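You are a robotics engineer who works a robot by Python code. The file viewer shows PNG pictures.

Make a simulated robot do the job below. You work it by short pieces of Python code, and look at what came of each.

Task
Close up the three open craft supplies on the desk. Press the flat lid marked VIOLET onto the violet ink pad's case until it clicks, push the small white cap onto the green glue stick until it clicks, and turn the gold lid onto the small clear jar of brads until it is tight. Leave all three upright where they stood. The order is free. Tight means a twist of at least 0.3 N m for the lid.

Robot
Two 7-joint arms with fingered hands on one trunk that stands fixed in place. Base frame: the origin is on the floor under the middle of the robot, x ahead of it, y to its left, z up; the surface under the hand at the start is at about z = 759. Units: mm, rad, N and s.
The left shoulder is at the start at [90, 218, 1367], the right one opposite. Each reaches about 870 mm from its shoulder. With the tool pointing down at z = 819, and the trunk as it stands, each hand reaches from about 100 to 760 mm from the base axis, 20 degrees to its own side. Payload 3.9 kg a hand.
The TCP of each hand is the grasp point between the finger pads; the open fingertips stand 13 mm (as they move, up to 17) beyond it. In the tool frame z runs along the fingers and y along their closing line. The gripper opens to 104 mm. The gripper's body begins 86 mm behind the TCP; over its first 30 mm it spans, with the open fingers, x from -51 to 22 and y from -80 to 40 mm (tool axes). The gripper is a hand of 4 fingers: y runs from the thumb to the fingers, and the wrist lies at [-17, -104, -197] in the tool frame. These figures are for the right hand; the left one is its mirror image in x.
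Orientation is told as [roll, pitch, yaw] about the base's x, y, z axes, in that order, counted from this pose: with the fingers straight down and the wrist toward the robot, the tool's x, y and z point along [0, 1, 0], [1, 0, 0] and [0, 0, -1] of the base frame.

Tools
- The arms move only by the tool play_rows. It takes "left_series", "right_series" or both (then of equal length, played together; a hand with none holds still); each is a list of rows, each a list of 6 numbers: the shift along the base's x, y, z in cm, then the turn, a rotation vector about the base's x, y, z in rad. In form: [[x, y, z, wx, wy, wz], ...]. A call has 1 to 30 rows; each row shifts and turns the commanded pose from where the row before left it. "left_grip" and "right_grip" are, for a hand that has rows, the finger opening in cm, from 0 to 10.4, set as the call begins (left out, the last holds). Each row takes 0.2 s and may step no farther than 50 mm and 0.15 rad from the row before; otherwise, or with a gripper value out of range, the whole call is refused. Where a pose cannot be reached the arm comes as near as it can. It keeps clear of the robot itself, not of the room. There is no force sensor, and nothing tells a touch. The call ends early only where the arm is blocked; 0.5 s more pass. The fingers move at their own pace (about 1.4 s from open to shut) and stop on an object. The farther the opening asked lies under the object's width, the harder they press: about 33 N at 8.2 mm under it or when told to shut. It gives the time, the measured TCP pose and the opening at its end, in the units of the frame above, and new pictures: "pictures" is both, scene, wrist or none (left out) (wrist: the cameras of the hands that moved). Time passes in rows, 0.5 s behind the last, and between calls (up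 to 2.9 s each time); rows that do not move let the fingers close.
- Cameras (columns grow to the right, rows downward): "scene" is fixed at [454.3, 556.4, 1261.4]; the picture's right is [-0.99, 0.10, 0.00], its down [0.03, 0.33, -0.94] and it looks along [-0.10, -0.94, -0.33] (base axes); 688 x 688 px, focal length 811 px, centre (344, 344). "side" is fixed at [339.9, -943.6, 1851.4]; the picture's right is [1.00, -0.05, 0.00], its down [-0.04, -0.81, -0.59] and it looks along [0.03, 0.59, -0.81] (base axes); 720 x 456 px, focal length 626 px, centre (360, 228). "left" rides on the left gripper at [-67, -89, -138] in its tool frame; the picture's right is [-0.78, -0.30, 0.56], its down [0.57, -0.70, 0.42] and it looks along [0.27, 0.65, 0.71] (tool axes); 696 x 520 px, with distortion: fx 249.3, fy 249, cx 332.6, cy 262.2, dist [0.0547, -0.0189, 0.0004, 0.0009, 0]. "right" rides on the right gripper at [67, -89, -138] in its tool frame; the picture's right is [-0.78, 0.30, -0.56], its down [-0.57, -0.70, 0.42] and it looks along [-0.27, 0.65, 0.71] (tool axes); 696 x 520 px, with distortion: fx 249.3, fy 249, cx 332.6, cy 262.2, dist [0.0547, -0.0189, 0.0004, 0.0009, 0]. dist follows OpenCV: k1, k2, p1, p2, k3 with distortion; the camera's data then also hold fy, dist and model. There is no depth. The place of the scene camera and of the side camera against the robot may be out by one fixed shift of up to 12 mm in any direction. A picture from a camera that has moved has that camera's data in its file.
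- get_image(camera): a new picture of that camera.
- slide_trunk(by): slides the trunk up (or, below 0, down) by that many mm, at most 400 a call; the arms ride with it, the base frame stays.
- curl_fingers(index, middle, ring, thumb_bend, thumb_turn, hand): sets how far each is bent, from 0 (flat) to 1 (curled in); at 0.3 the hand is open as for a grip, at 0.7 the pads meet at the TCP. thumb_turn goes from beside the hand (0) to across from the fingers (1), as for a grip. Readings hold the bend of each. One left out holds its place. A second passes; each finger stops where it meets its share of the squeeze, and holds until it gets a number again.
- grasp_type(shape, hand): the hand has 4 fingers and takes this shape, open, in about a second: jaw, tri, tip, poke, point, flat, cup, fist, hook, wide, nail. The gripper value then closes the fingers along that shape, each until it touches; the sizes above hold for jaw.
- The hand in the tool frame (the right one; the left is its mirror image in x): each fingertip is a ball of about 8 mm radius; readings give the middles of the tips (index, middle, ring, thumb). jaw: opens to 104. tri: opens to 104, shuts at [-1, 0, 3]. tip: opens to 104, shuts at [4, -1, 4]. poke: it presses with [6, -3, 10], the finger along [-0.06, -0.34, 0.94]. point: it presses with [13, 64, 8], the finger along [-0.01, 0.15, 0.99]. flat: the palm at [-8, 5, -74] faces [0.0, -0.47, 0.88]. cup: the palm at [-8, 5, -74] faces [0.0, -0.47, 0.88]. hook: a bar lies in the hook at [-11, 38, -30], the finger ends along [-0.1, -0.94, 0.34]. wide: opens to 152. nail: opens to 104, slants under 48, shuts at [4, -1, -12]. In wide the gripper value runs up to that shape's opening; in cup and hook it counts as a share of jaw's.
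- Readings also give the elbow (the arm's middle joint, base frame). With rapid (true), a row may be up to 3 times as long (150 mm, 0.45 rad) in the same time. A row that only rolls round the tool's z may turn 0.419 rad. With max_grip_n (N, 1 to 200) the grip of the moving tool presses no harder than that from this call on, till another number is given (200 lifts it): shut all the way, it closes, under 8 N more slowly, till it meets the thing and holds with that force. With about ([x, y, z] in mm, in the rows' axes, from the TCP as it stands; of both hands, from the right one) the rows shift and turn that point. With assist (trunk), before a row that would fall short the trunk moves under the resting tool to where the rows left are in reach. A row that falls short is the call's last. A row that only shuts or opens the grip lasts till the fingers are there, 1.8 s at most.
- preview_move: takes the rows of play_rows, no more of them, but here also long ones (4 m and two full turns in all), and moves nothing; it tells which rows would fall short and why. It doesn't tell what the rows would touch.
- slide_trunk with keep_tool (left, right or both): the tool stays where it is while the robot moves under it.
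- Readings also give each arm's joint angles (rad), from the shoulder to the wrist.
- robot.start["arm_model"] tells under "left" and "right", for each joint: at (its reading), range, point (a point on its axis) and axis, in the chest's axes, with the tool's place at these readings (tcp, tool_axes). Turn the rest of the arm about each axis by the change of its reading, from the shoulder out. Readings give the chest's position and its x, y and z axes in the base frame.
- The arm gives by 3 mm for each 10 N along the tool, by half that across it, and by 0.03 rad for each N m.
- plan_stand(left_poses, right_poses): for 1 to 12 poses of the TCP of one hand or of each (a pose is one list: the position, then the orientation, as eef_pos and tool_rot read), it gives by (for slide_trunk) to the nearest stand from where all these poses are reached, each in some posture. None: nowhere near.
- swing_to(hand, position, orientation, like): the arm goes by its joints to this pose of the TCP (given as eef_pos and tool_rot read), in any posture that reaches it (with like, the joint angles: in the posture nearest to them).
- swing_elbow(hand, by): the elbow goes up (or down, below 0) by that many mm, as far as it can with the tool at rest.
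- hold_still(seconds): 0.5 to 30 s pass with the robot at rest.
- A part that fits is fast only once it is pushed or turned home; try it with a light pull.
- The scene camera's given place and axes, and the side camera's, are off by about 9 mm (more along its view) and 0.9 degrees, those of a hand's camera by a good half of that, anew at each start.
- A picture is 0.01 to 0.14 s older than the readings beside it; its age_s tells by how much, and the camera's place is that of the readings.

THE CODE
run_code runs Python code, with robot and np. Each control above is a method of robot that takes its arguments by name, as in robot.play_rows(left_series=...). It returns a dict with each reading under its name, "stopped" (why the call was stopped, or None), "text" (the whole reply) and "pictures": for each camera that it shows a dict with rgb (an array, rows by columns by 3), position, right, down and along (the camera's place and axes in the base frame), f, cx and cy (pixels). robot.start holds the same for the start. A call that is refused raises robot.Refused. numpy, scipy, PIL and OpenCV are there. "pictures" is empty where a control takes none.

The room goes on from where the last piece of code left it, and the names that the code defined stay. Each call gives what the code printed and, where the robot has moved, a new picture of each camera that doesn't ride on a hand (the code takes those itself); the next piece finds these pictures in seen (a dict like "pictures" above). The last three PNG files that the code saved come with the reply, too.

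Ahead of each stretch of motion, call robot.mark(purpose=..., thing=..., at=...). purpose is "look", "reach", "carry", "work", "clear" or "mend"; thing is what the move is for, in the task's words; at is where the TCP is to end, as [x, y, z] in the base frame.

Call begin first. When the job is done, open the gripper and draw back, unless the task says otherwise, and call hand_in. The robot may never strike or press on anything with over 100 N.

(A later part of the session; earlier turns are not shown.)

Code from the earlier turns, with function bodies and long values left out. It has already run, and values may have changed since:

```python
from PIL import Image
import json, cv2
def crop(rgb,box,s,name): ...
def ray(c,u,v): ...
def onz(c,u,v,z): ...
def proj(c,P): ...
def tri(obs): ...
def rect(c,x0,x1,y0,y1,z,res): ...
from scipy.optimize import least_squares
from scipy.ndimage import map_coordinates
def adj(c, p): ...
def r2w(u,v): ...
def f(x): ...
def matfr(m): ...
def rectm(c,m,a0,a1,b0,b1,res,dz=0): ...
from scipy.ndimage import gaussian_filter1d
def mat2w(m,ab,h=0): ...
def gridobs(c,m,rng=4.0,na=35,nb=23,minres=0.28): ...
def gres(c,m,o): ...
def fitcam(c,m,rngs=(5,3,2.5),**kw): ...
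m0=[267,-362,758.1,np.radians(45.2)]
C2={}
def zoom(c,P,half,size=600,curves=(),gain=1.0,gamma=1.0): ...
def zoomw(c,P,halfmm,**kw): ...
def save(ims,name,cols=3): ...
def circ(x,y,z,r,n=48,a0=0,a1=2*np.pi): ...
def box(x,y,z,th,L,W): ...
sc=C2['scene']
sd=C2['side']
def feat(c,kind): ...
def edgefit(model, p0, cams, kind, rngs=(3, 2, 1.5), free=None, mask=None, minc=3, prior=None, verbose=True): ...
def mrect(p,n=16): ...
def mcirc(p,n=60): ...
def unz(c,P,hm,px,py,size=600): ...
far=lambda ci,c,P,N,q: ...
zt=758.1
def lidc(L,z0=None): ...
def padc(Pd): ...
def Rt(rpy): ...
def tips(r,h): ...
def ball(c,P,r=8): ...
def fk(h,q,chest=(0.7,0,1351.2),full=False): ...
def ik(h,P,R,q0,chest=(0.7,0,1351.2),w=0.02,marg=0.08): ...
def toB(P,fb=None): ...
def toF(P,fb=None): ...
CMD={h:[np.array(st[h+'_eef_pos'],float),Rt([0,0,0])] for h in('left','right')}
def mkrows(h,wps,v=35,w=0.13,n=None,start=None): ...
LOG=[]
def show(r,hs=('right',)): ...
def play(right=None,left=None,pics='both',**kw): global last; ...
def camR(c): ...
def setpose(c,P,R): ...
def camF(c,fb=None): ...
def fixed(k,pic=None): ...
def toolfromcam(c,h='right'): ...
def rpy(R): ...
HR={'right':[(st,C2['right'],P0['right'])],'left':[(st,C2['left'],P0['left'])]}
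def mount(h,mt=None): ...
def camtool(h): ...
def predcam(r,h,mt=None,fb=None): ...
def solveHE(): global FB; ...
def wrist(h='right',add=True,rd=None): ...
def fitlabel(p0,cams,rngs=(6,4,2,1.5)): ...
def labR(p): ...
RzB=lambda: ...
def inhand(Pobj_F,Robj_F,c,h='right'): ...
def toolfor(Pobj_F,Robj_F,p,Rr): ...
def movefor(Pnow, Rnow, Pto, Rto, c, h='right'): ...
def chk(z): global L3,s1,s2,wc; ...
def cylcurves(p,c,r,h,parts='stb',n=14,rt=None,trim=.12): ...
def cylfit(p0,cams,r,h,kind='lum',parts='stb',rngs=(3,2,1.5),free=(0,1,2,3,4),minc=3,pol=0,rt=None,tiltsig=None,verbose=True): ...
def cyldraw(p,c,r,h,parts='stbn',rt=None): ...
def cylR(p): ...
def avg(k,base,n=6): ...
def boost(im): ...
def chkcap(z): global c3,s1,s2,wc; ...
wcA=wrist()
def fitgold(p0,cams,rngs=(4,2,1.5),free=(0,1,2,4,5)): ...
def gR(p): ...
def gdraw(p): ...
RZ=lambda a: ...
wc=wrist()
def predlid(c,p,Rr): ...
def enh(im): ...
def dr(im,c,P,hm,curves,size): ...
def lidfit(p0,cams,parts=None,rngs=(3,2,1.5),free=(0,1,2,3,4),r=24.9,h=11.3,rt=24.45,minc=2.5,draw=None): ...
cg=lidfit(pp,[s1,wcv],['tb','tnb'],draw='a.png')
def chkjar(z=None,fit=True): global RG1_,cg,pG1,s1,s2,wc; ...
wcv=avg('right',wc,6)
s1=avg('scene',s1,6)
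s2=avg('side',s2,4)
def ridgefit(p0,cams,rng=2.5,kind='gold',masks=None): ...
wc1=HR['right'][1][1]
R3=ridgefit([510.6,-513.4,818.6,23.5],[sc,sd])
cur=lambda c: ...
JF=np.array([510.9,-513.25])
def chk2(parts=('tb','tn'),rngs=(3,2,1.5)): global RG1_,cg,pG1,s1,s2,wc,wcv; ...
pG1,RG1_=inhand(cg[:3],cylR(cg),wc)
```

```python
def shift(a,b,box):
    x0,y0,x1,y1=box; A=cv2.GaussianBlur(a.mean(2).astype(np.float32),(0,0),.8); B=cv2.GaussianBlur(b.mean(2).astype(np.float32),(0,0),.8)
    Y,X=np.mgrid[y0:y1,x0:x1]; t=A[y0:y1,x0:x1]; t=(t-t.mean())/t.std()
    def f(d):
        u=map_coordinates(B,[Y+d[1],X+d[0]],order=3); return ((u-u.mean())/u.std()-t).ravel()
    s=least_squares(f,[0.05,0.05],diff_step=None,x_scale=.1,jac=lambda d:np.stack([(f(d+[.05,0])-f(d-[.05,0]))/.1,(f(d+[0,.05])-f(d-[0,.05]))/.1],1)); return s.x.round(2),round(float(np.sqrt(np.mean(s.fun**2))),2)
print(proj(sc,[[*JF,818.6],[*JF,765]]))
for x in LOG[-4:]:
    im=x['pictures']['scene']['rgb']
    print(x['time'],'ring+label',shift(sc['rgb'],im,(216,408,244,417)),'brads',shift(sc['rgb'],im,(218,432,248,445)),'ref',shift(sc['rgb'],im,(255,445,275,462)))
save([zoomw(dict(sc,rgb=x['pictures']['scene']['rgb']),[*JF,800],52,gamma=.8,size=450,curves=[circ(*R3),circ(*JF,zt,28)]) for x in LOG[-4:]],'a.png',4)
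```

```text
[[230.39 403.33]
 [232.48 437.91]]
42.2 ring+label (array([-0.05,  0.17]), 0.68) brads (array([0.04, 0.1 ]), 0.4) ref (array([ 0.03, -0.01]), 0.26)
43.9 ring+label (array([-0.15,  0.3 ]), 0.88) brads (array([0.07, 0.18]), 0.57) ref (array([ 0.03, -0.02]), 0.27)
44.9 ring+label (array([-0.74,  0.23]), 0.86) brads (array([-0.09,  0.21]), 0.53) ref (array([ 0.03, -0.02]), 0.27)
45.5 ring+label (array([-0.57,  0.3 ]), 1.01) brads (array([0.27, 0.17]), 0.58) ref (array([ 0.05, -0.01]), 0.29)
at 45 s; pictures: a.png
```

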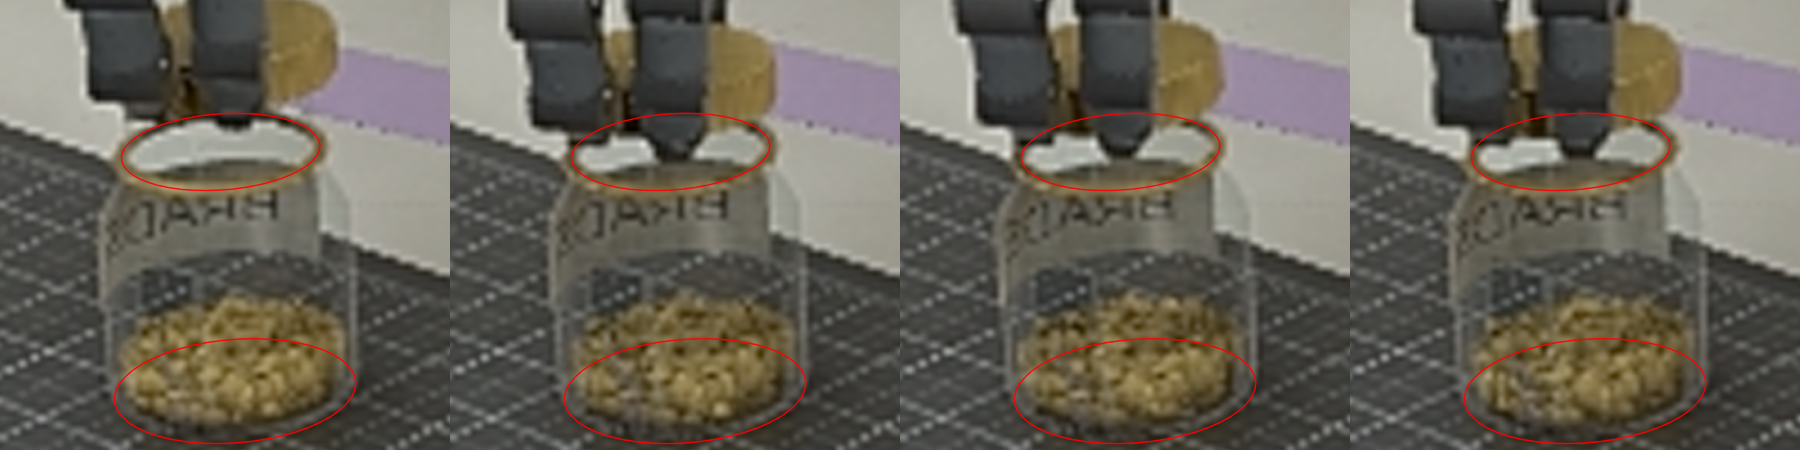

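```python
pG1,RG1_=inhand(cg[:3],cylR(cg),wc)
robot.mark(purpose='work',thing='gold lid',at=(CMD['right'][0]+[0,0,-3.5]).round(1).tolist())
r=play(right=[[0.0,0.02,-.12,0,0,0],[0,0.02,-.12,0,0,0],[0,0,-.11,0,0,0]])
chk2()
```

```text
t 46.3 stopped None
right [ 508.7 -515.3  842.2] [-0.04, -0.017, 1.365] err [-3.24 -0.82  0.43] [-0.0005, -0.0018, 0.0032] gap 36.9 
  tips [[8.7, 23.6, 3.9], [-10.6, 23.9, 4.1], [-29.9, -3.9, -65.3], [-1.3, -30.0, 3.1]] 
  q [0.581, 1.206, -0.721, 0.934, 2.124, -1.346, -1.792] elbow [207.5, -472.4, 1169.3] chest [0.3, -0.3, 1247.7]
250 250 rms 0.109
right tool by cam [ 508.87 -515.37  842.09] [-0.0404, -0.0183, 1.3647] minus cmd [-3.07 -0.9   0.32] [0.0007, -0.0025, 0.0029]
pred [510.421, -512.614, 838.684, 0.009, 0.019]
lid [510.464, -512.575, 838.715, 0.012, 0.038] n [49, 61] med 0.22
in hand [-0.55 -3.48 -0.84]
at 46 s; pictures: scene, side, a.png
```

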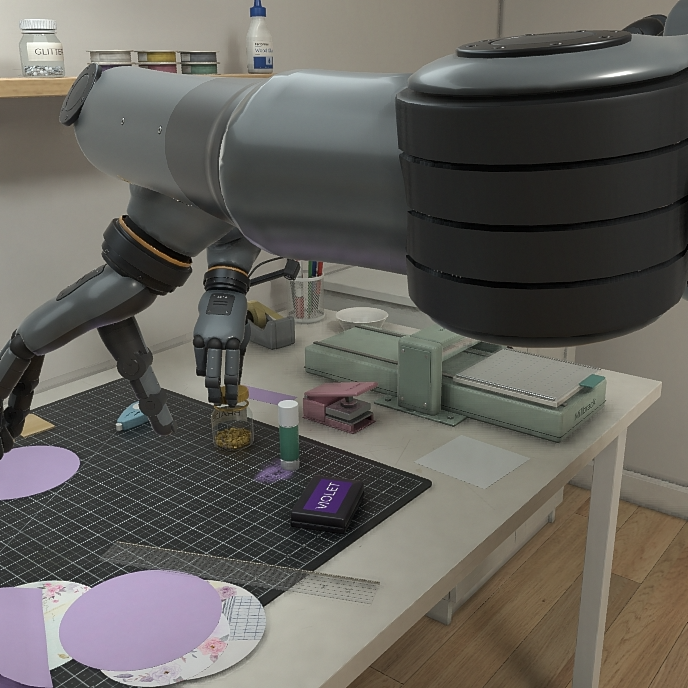

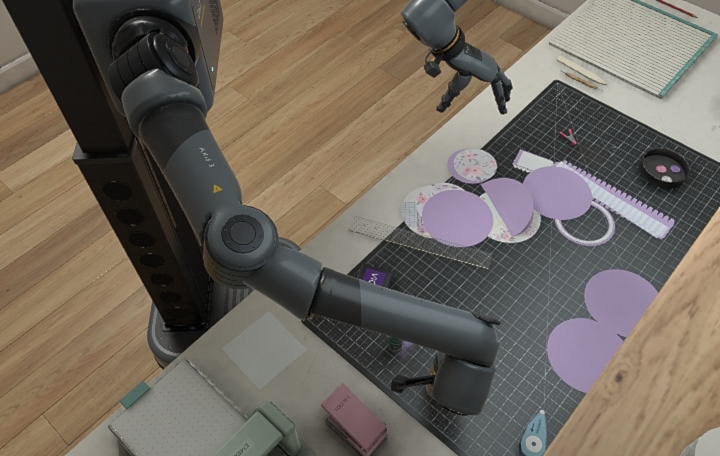

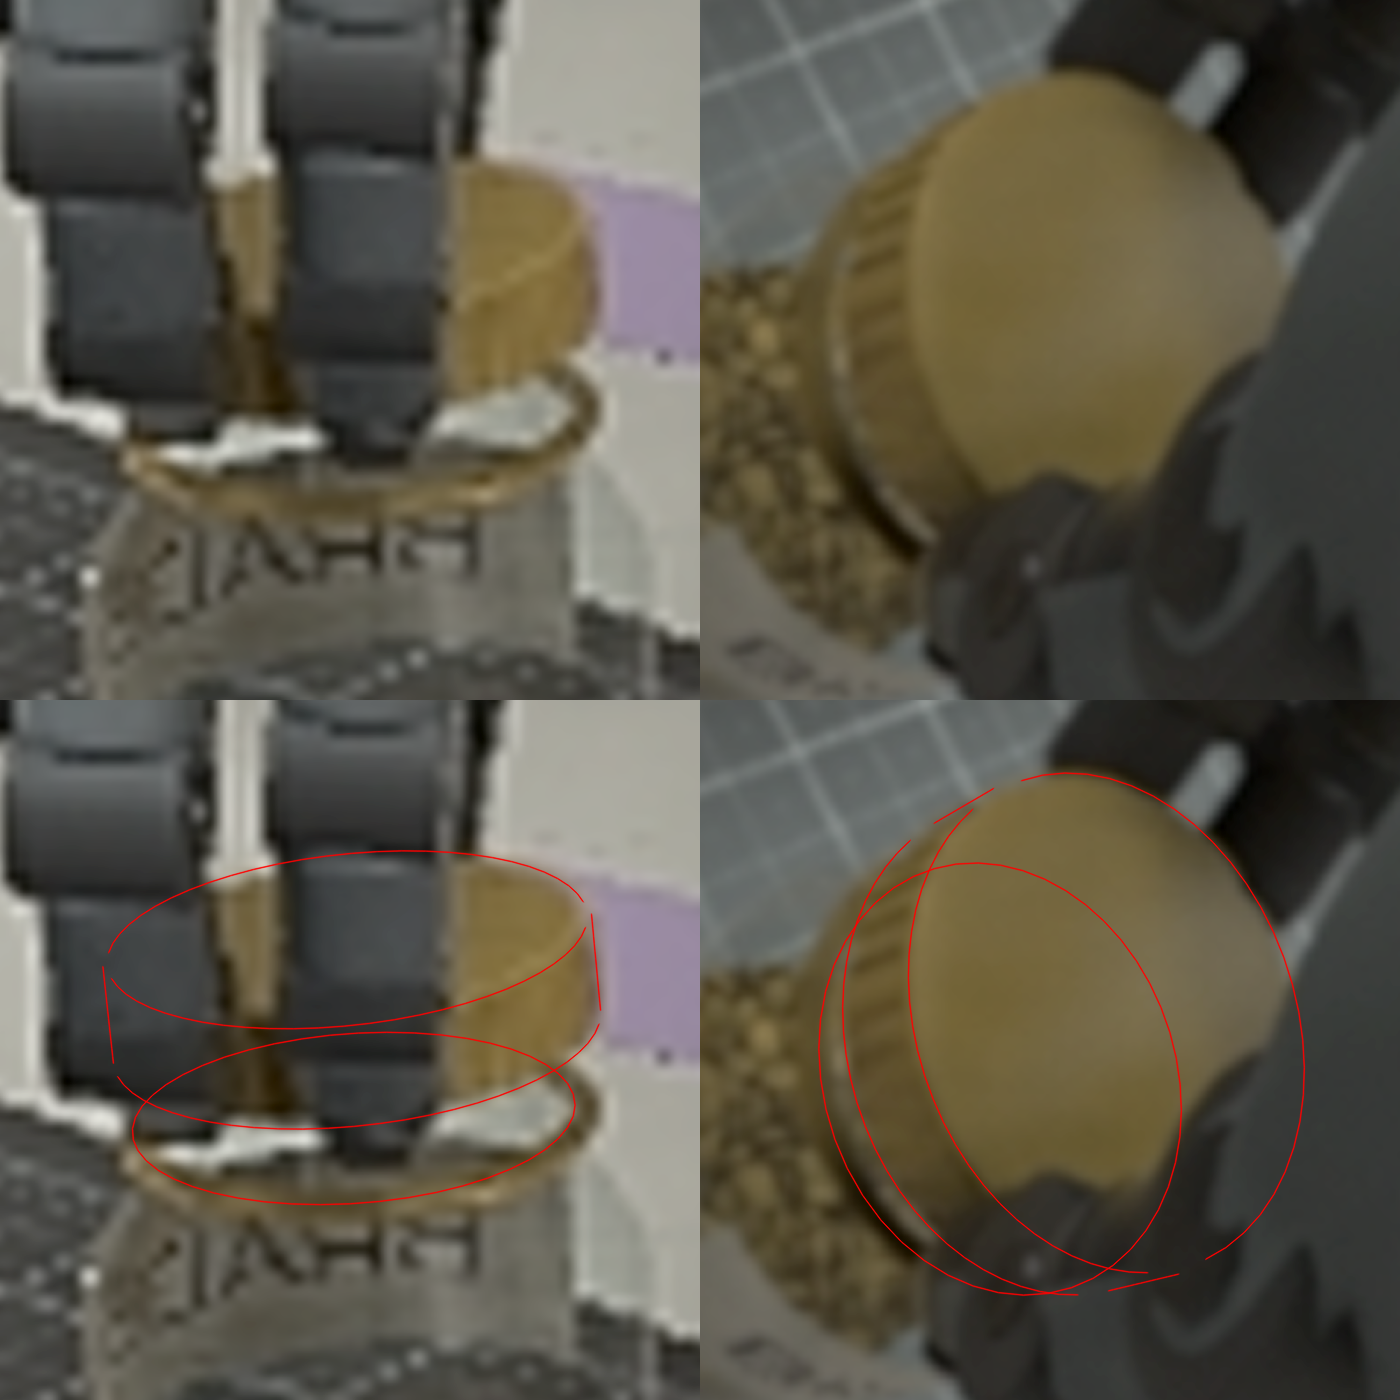

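```python
r=play(right=[[0.0,0,-.17,0,-.004,0],[0,0,-.17,0,-.004,0],[0,0,-.16,0,0,0]])
chk2()
```

```text
t 47.3 stopped None
right [ 509.9 -515.1  840.2] [-0.045, -0.018, 1.365] err [-2.04 -0.62  3.43] [-0.0005, 0.0011, 0.0031] gap 37.2 
  tips [[8.8, 24.7, 3.7], [-10.6, 23.9, 4.1], [-29.9, -3.9, -65.3], [-1.3, -30.0, 3.1]] 
  q [0.585, 1.194, -0.721, 0.916, 2.119, -1.347, -1.801] elbow [208.6, -471.1, 1169.2] chest [0.3, 1.1, 1247.9]
248 248 rms 0.107
right tool by cam [ 509.36 -515.13  839.71] [-0.0429, -0.0188, 1.3643] minus cmd [-2.58 -0.66  2.95] [0.0007, 0.003, 0.0025]
pred [510.906, -512.373, 836.311, 0.009, 0.017]
lid [510.685, -511.97, 837.388, -0.018, -0.006] n [48, 60] med 0.2
in hand [-0.26 -3.16 -1.89]
at 47 s; pictures: scene, side, a.png
```

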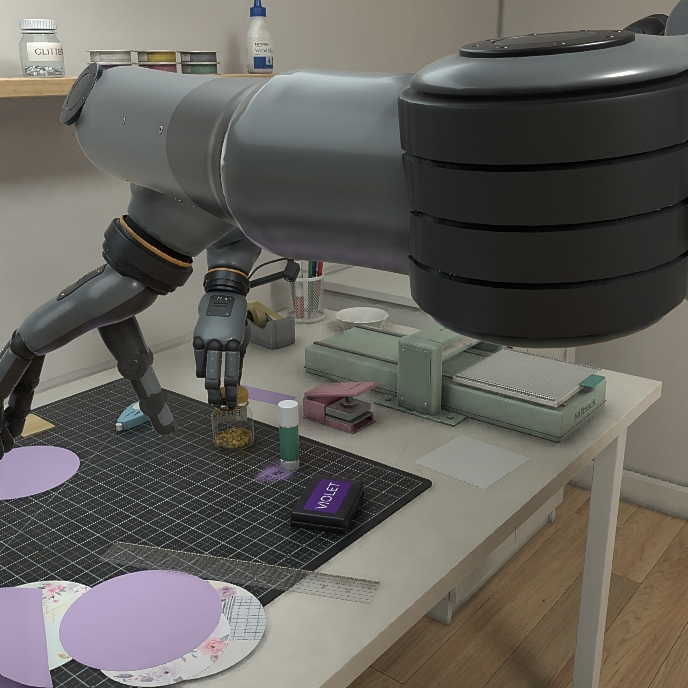

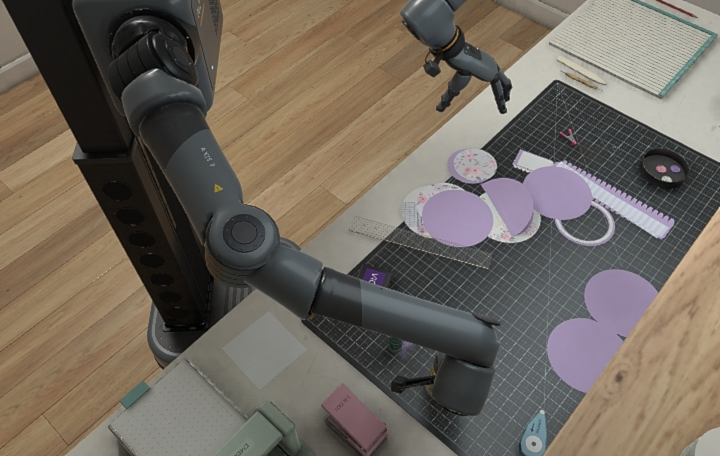

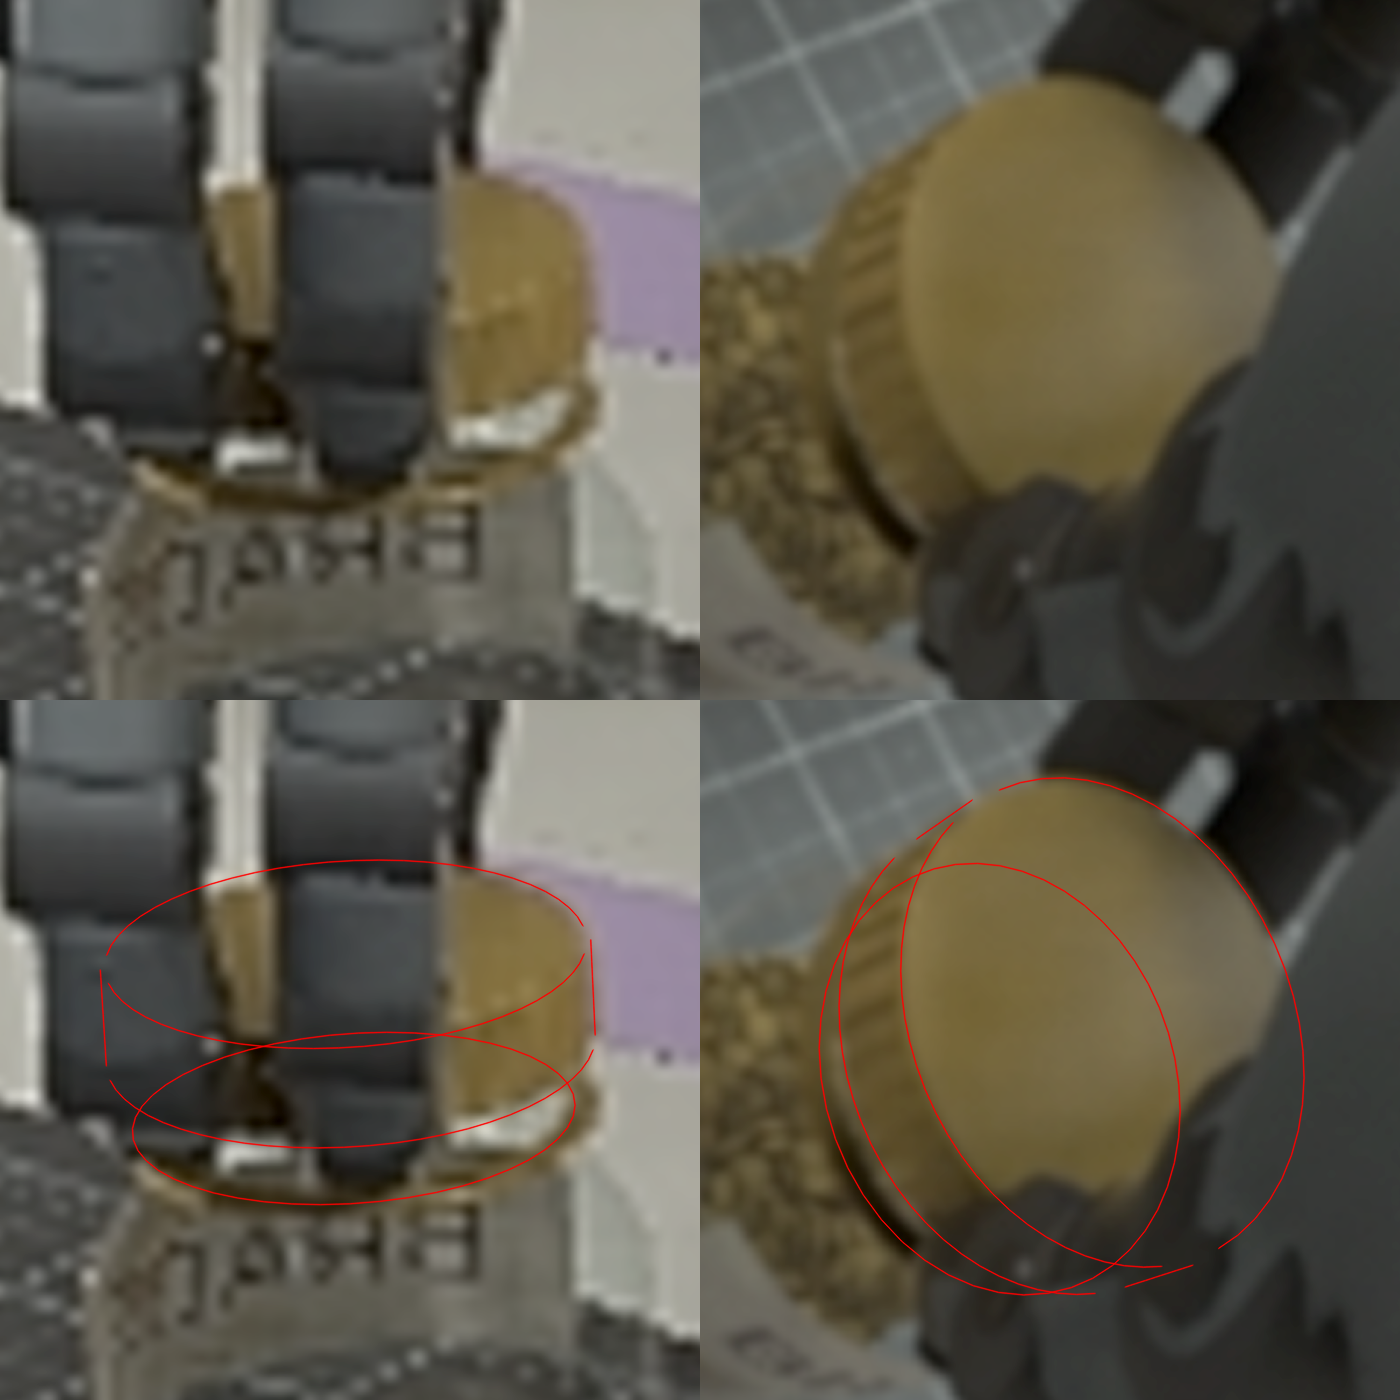

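```python
def turnrows(ang,dz=0,corr=(0,0),w=0.14,p=None):
    P,R=CMD['right']; p=pG1 if p is None else p
    off=R@p; off[2]=0; N=int(np.ceil(abs(ang)/w))
    wts=np.ones(N+1); wts[0]=wts[-1]=.5; wts/=wts.sum(); u=np.r_[0,np.cumsum(wts)]
    X=np.array([P+off-RZ(ang*t)@off+t*np.r_[corr,dz] for t in u])
    return np.hstack([np.diff(X,axis=0)/10,np.outer(np.diff(u)*ang,[0,0,1])])
def unwrap(c,ctr,z0=775,z1=812,r=28.3,res=.25):
    th=np.radians(np.arange(0,360,.5)); zs=np.arange(z1,z0,-res); T,Zz=np.meshgrid(th,zs)
    P=np.stack([ctr[0]+r*np.cos(T),ctr[1]+r*np.sin(T),Zz],-1).reshape(-1,3); uv=proj(c,P).astype(np.float32)
    return cv2.remap(c['rgb'],uv[:,0].reshape(T.shape),uv[:,1].reshape(T.shape),cv2.INTER_CUBIC)
def chk3(parts=('tb','tn'),side=False):
    global wc,s1,s2,cg,pG1,RG1_,wcv,prev
    wc=wrist(add=False); s1=avg('scene',s1,4); wcv=avg('right',wc,4); s2=avg('side',s2,3)
    pp=predlid(wc,pG1,RG1_); print('pred',pp.round(3).tolist())
    cg=lidfit(pp,[s1,wcv]+[s2]*side,list(parts)+['t']*side,h=10.4)
    print('in hand',inhand(cg[:3],cylR(cg),wc)[0])
    cur=lambda c:cyldraw(cg,c,24.9,10.4,rt=24.45)+[circ(*R3)]
    ims=[zoomw(c,[*JF,800],58,gamma=.75) for c in (s1,s2,wcv)]
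    save(ims+[zoomw(prev,[*JF,800],58,gamma=.75)]+[zoomw(c,[*JF,826],36,gamma=.8,curves=cur(c)) for c in (s1,wcv)],'a.png',3)
    prev=s1
prev=s1
pG1,RG1_=inhand(np.array([510.6,-512.2,837.3]),np.eye(3),wc); print(pG1)
robot.mark(purpose='work',thing='gold lid',at=(CMD['right'][0]+[0,0,-3]).round(1).tolist())
r=play(right=turnrows(-np.radians(60),dz=-1.0,corr=(-1.0,-0.6)),max_grip_n=17)
chk3()
```

```text
[-0.22 -3.4  -1.81]
t 49.4 stopped None
right [ 511.  -517.   839.8] [-0.055, -0.016, 0.316] err [-2.58  0.27  4.03] [-0.0094, -0.0002, 0.0011] gap 37.0 
  tips [[9.2, 23.9, 4.0], [-10.6, 23.9, 4.1], [-29.9, -3.9, -65.3], [-1.7, -30.7, 3.1]] 
  q [0.401, 1.588, -1.011, 1.621, 1.815, -0.29, -0.393] elbow [136.7, -507.1, 1246.8] chest [0.0, 0.8, 1250.6]
380 380 rms 0.119
right tool by cam [ 511.61 -518.05  839.3 ] [-0.0518, -0.0177, 0.3179] minus cmd [-1.97 -0.78  3.53] [-0.0059, -0.0008, 0.0031]
pred [510.195, -512.919, 836.89, -0.009, -0.002]
lid [510.587, -512.991, 836.533, -0.014, 0.001] n [88, 63] med 0.18
in hand [-0.39 -3.06 -1.44]
at 49 s; pictures: scene, side, a.png
```

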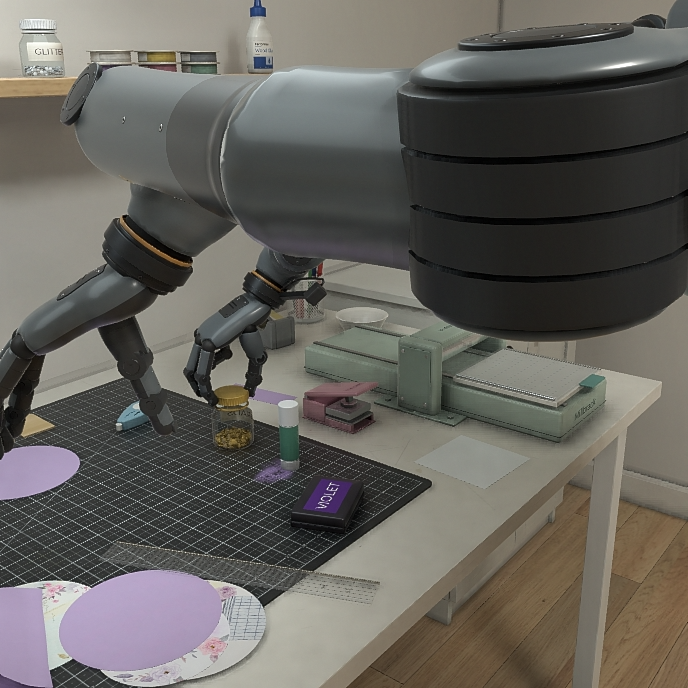

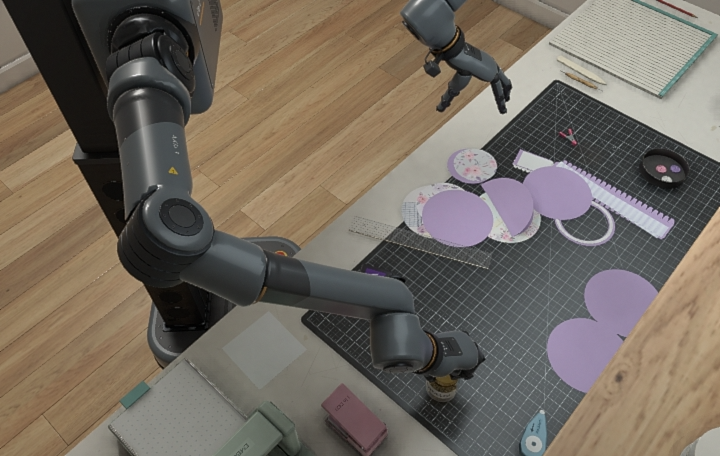

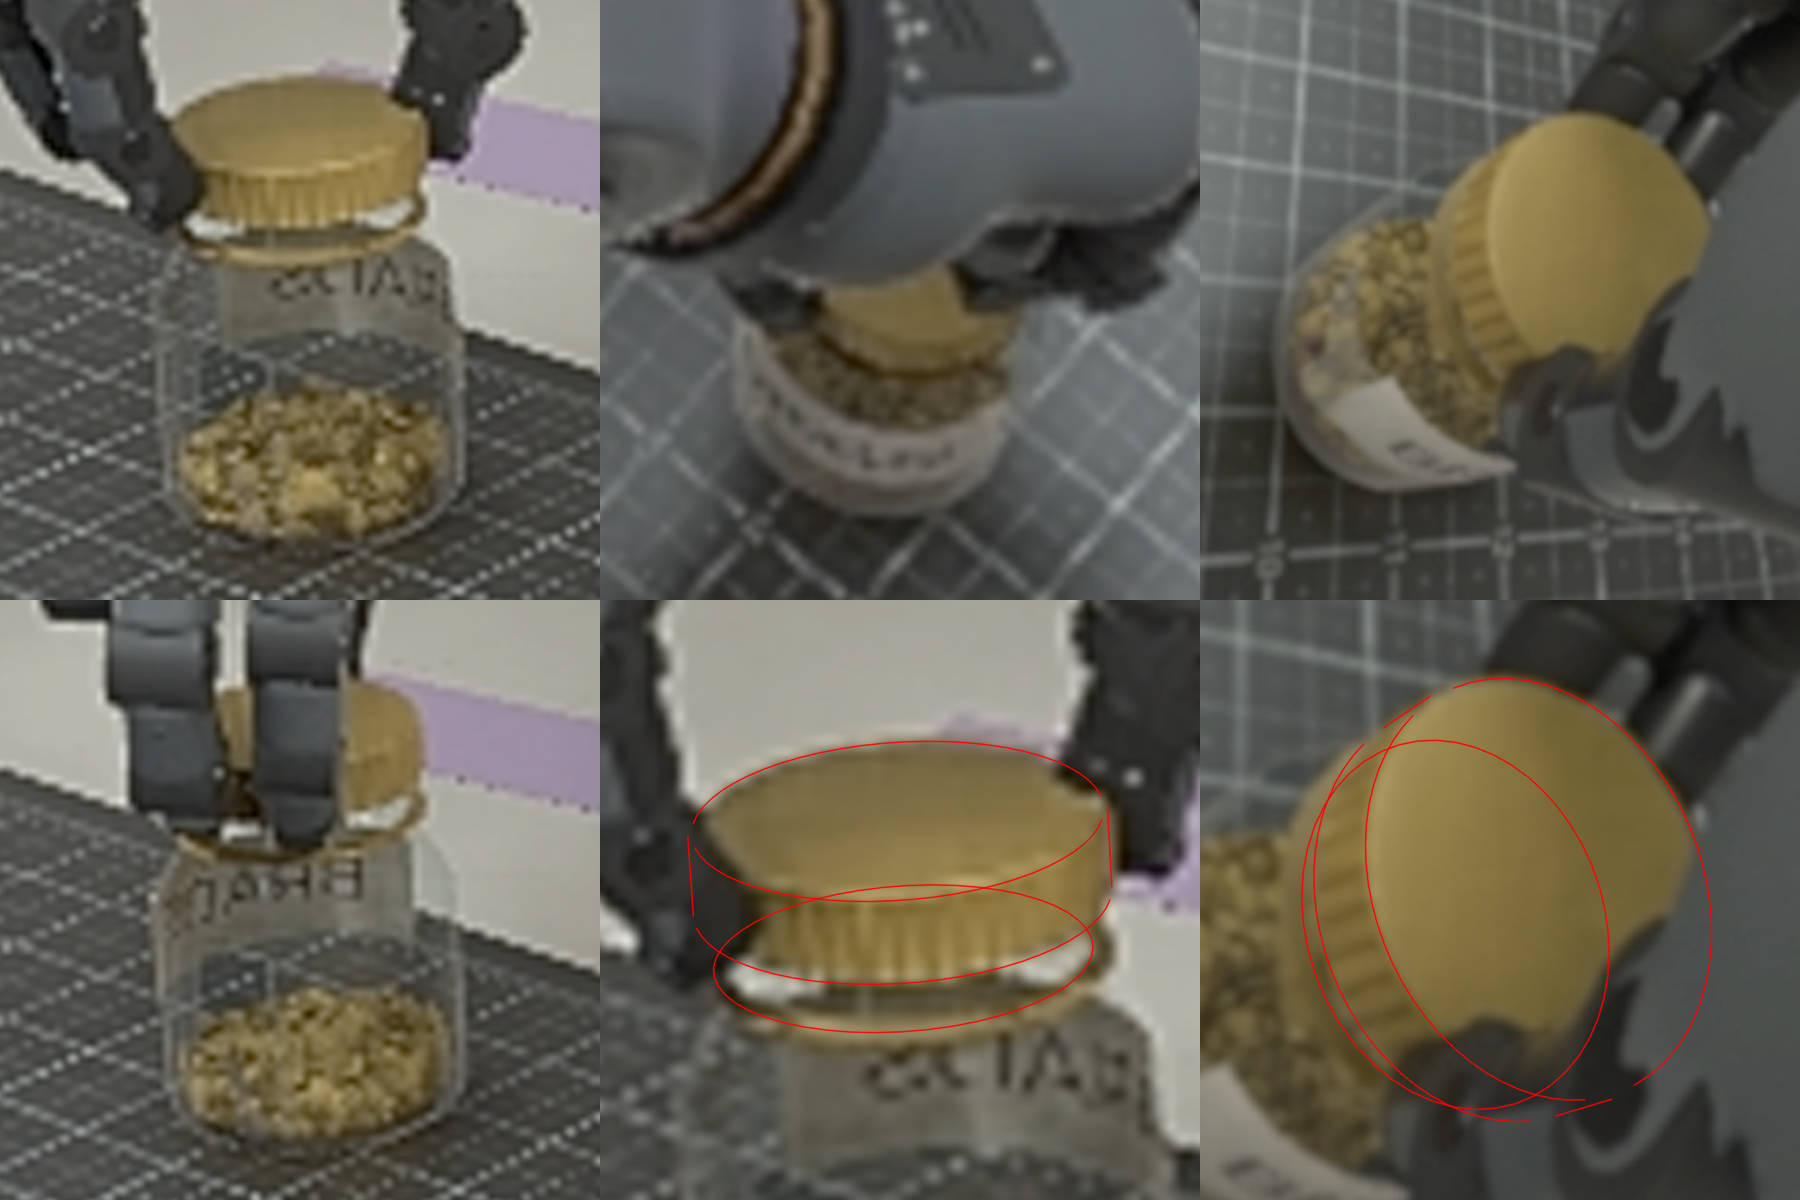

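```python
def cam_at(rd,k='right'):
    if k=='right':
        c0=predcam(rd,'right'); c0['rgb']=rd['pictures']['right']['rgb']; return fitcam(c0,m0,rngs=(4,3,2.5))[0]
    return dict(C2[k],rgb=rd['pictures'][k]['rgb'])
wb=cam_at(LOG[-2]); 
U=[unwrap(sc,JF),unwrap(cam_at(LOG[-2],'scene'),[510.0,-512.6]),unwrap(s1,[510.0,-512.8]),unwrap(sd,JF),unwrap(s2,[510,-512.8]),unwrap(wb,[510,-512.6]),unwrap(wcv,[510,-512.8])]
im=np.vstack(U); im=cv2.resize(im,None,fx=2,fy=1.3,interpolation=cv2.INTER_CUBIC)
for a in range(0,360,30): cv2.line(im,(a*4,0),(a*4,im.shape[0]),(255,0,0),1); cv2.putText(im,str(a),(a*4+2,14),0,.5,(255,255,0))
Image.fromarray(im).save('a.png')
cb=dict(wcv,rgb=wb['rgb'])
save([zoomw(c,[*JF,812],50,gamma=.75,size=800) for c in (cb,wcv)],'b.png',2)
```

```text
251 251 rms 0.109
at 49 s; pictures: a.png, b.png
```

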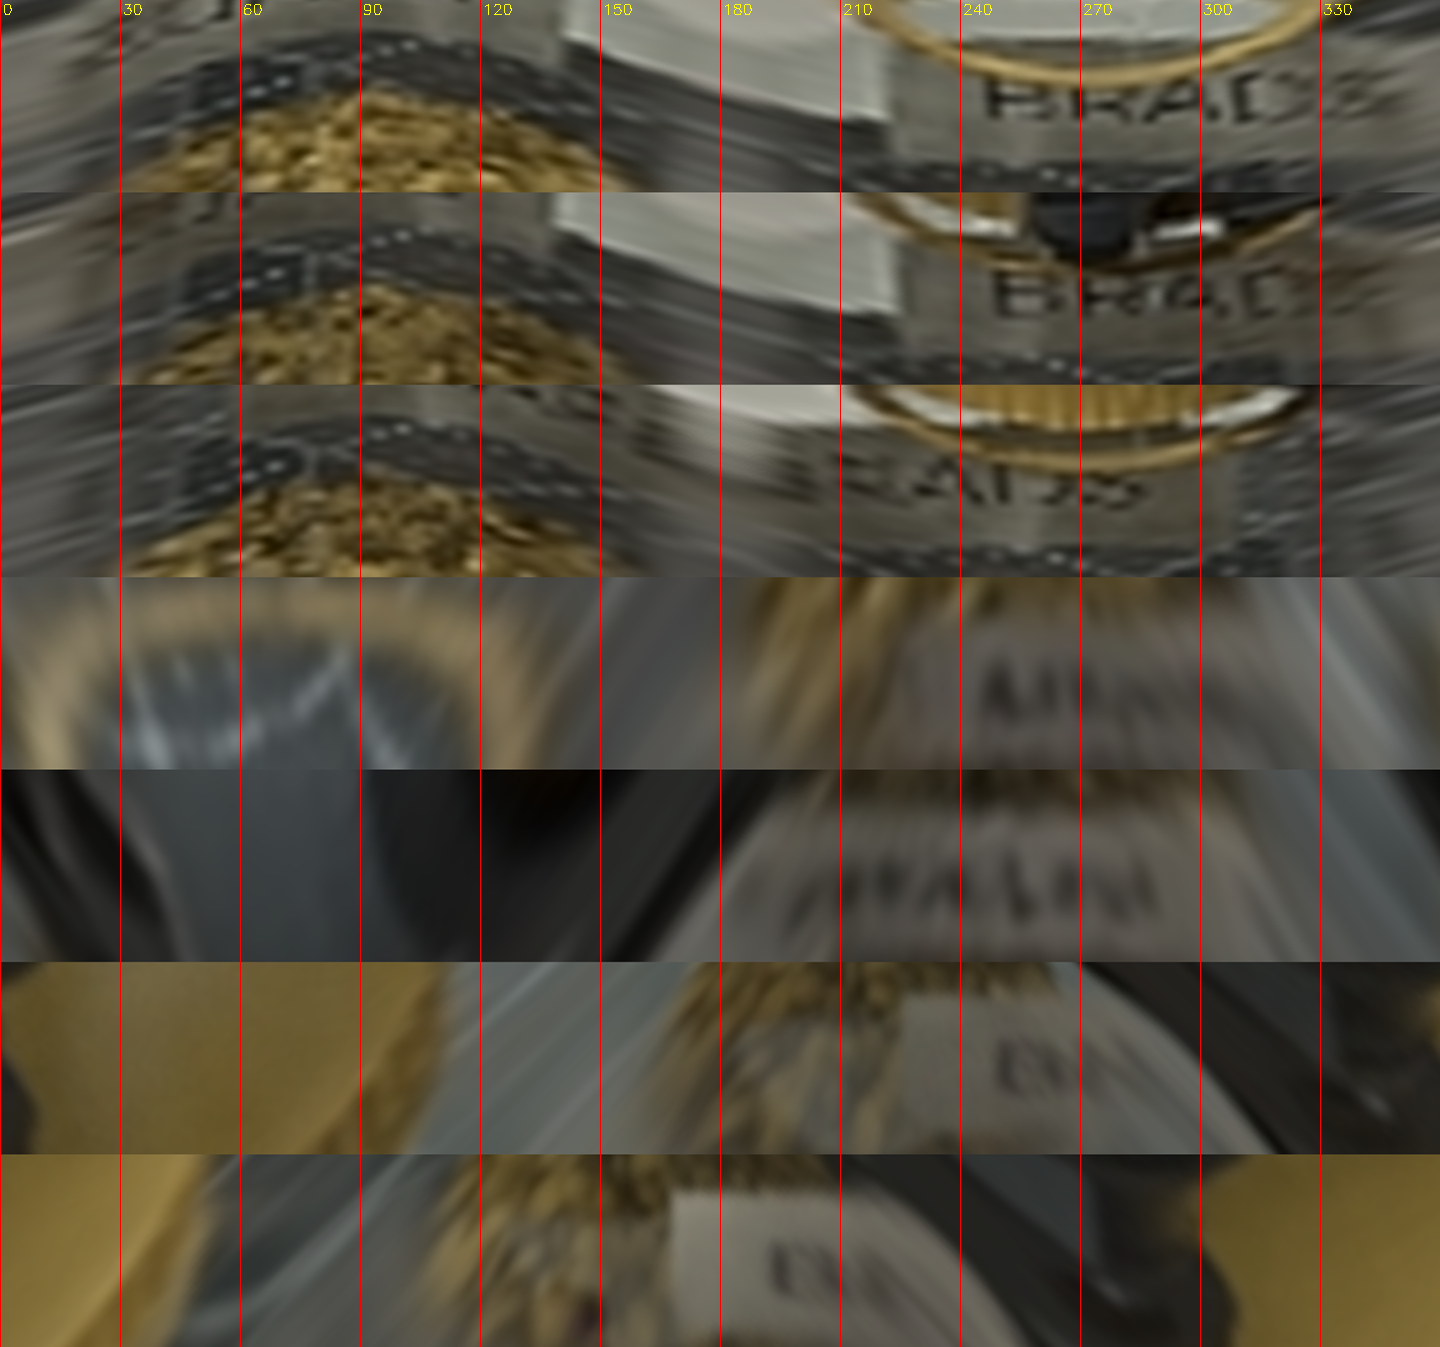

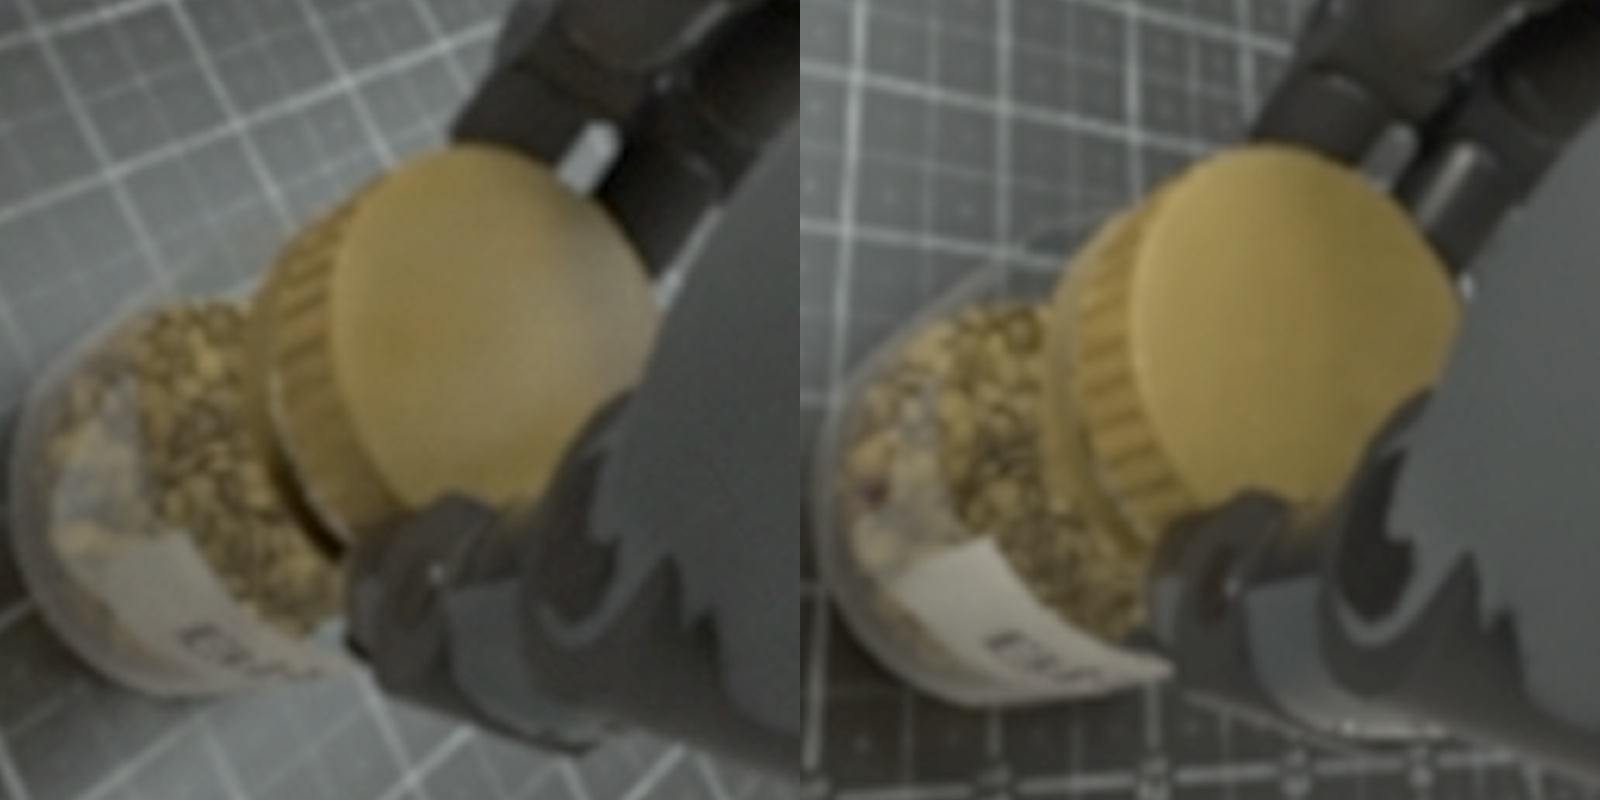

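```python
robot.mark(purpose='mend',thing='gold lid',at=(CMD['right'][0]+[0,0,6]).round(1).tolist())
r=play(right=[[0,0,.17,0,0,0],[0,0,.15,0,0,0]],pics='none')
P,R=CMD['right']; Rn=Rt([0,-0.018,rpy(R)[2]])
rows=mkrows('right',[(P+[-1.0,0,3.0],Rn)],n=3); rows=np.vstack([np.zeros((1,6)),rows])
r=play(right=rows,right_grip=6.0)
wc=wrist(add=False); s1=avg('scene',s1,4); wcv=avg('right',wc,4); s2=avg('side',s2,3)
cg=lidfit([510.3,-513,836,0,0],[s1,wcv],['tnb','tn'],h=10.4,rngs=(4,2,1.5)); print('in hand',inhand(cg[:3],cylR(cg),wc)[0])
cur=lambda c:cyldraw(cg,c,24.9,10.4,rt=24.45)+[circ(*R3)]
save([zoomw(c,[*JF,826],45,gamma=.8,size=700,curves=cur(c)*k) for k in(0,1) for c in (s1,wcv)],'a.png',2)
```

```text
t 50.1 stopped None
right [ 510.9 -517.3  840.3] [-0.05, -0.016, 0.318] err [-2.68 -0.03  1.33] [-0.0047, 0.0014, 0.0032] gap 37.0 
  tips [[8.6, 24.7, 4.4], [-10.6, 23.9, 4.1], [-29.9, -3.9, -65.3], [0.2, -29.9, 2.9]] 
  q [0.401, 1.59, -1.007, 1.621, 1.819, -0.293, -0.394] elbow [133.1, -511.0, 1246.0] chest [0.2, 0.4, 1250.5]
t 52.2 stopped None
right [ 509.4 -517.3  843.4] [0.0, -0.02, 0.315] err [-3.18 -0.03  1.43] [0.0006, -0.0019, 0.0003] gap 59.2 
  tips [[10.6, 37.0, 3.8], [-10.8, 38.1, 3.9], [-29.9, -6.6, -53.3], [-0.8, -38.9, 3.3]] 
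  q [0.417, 1.6, -0.991, 1.592, 2.014, -0.349, -0.545] elbow [135.2, -510.3, 1246.7] chest [-0.2, -0.5, 1244.5]
375 375 rms 0.11
right tool by cam [ 509.91 -517.64  842.49] [-0.0013, -0.0207, 0.316] minus cmd [-2.67 -0.37  0.52] [-0.0004, -0.003, 0.0013]
lid [510.527, -512.81, 836.705, -0.016, 0.003] n [144, 70] med 0.16
in hand [-1.05 -1.63  1.59]
at 52 s; pictures: scene, side, a.png
```

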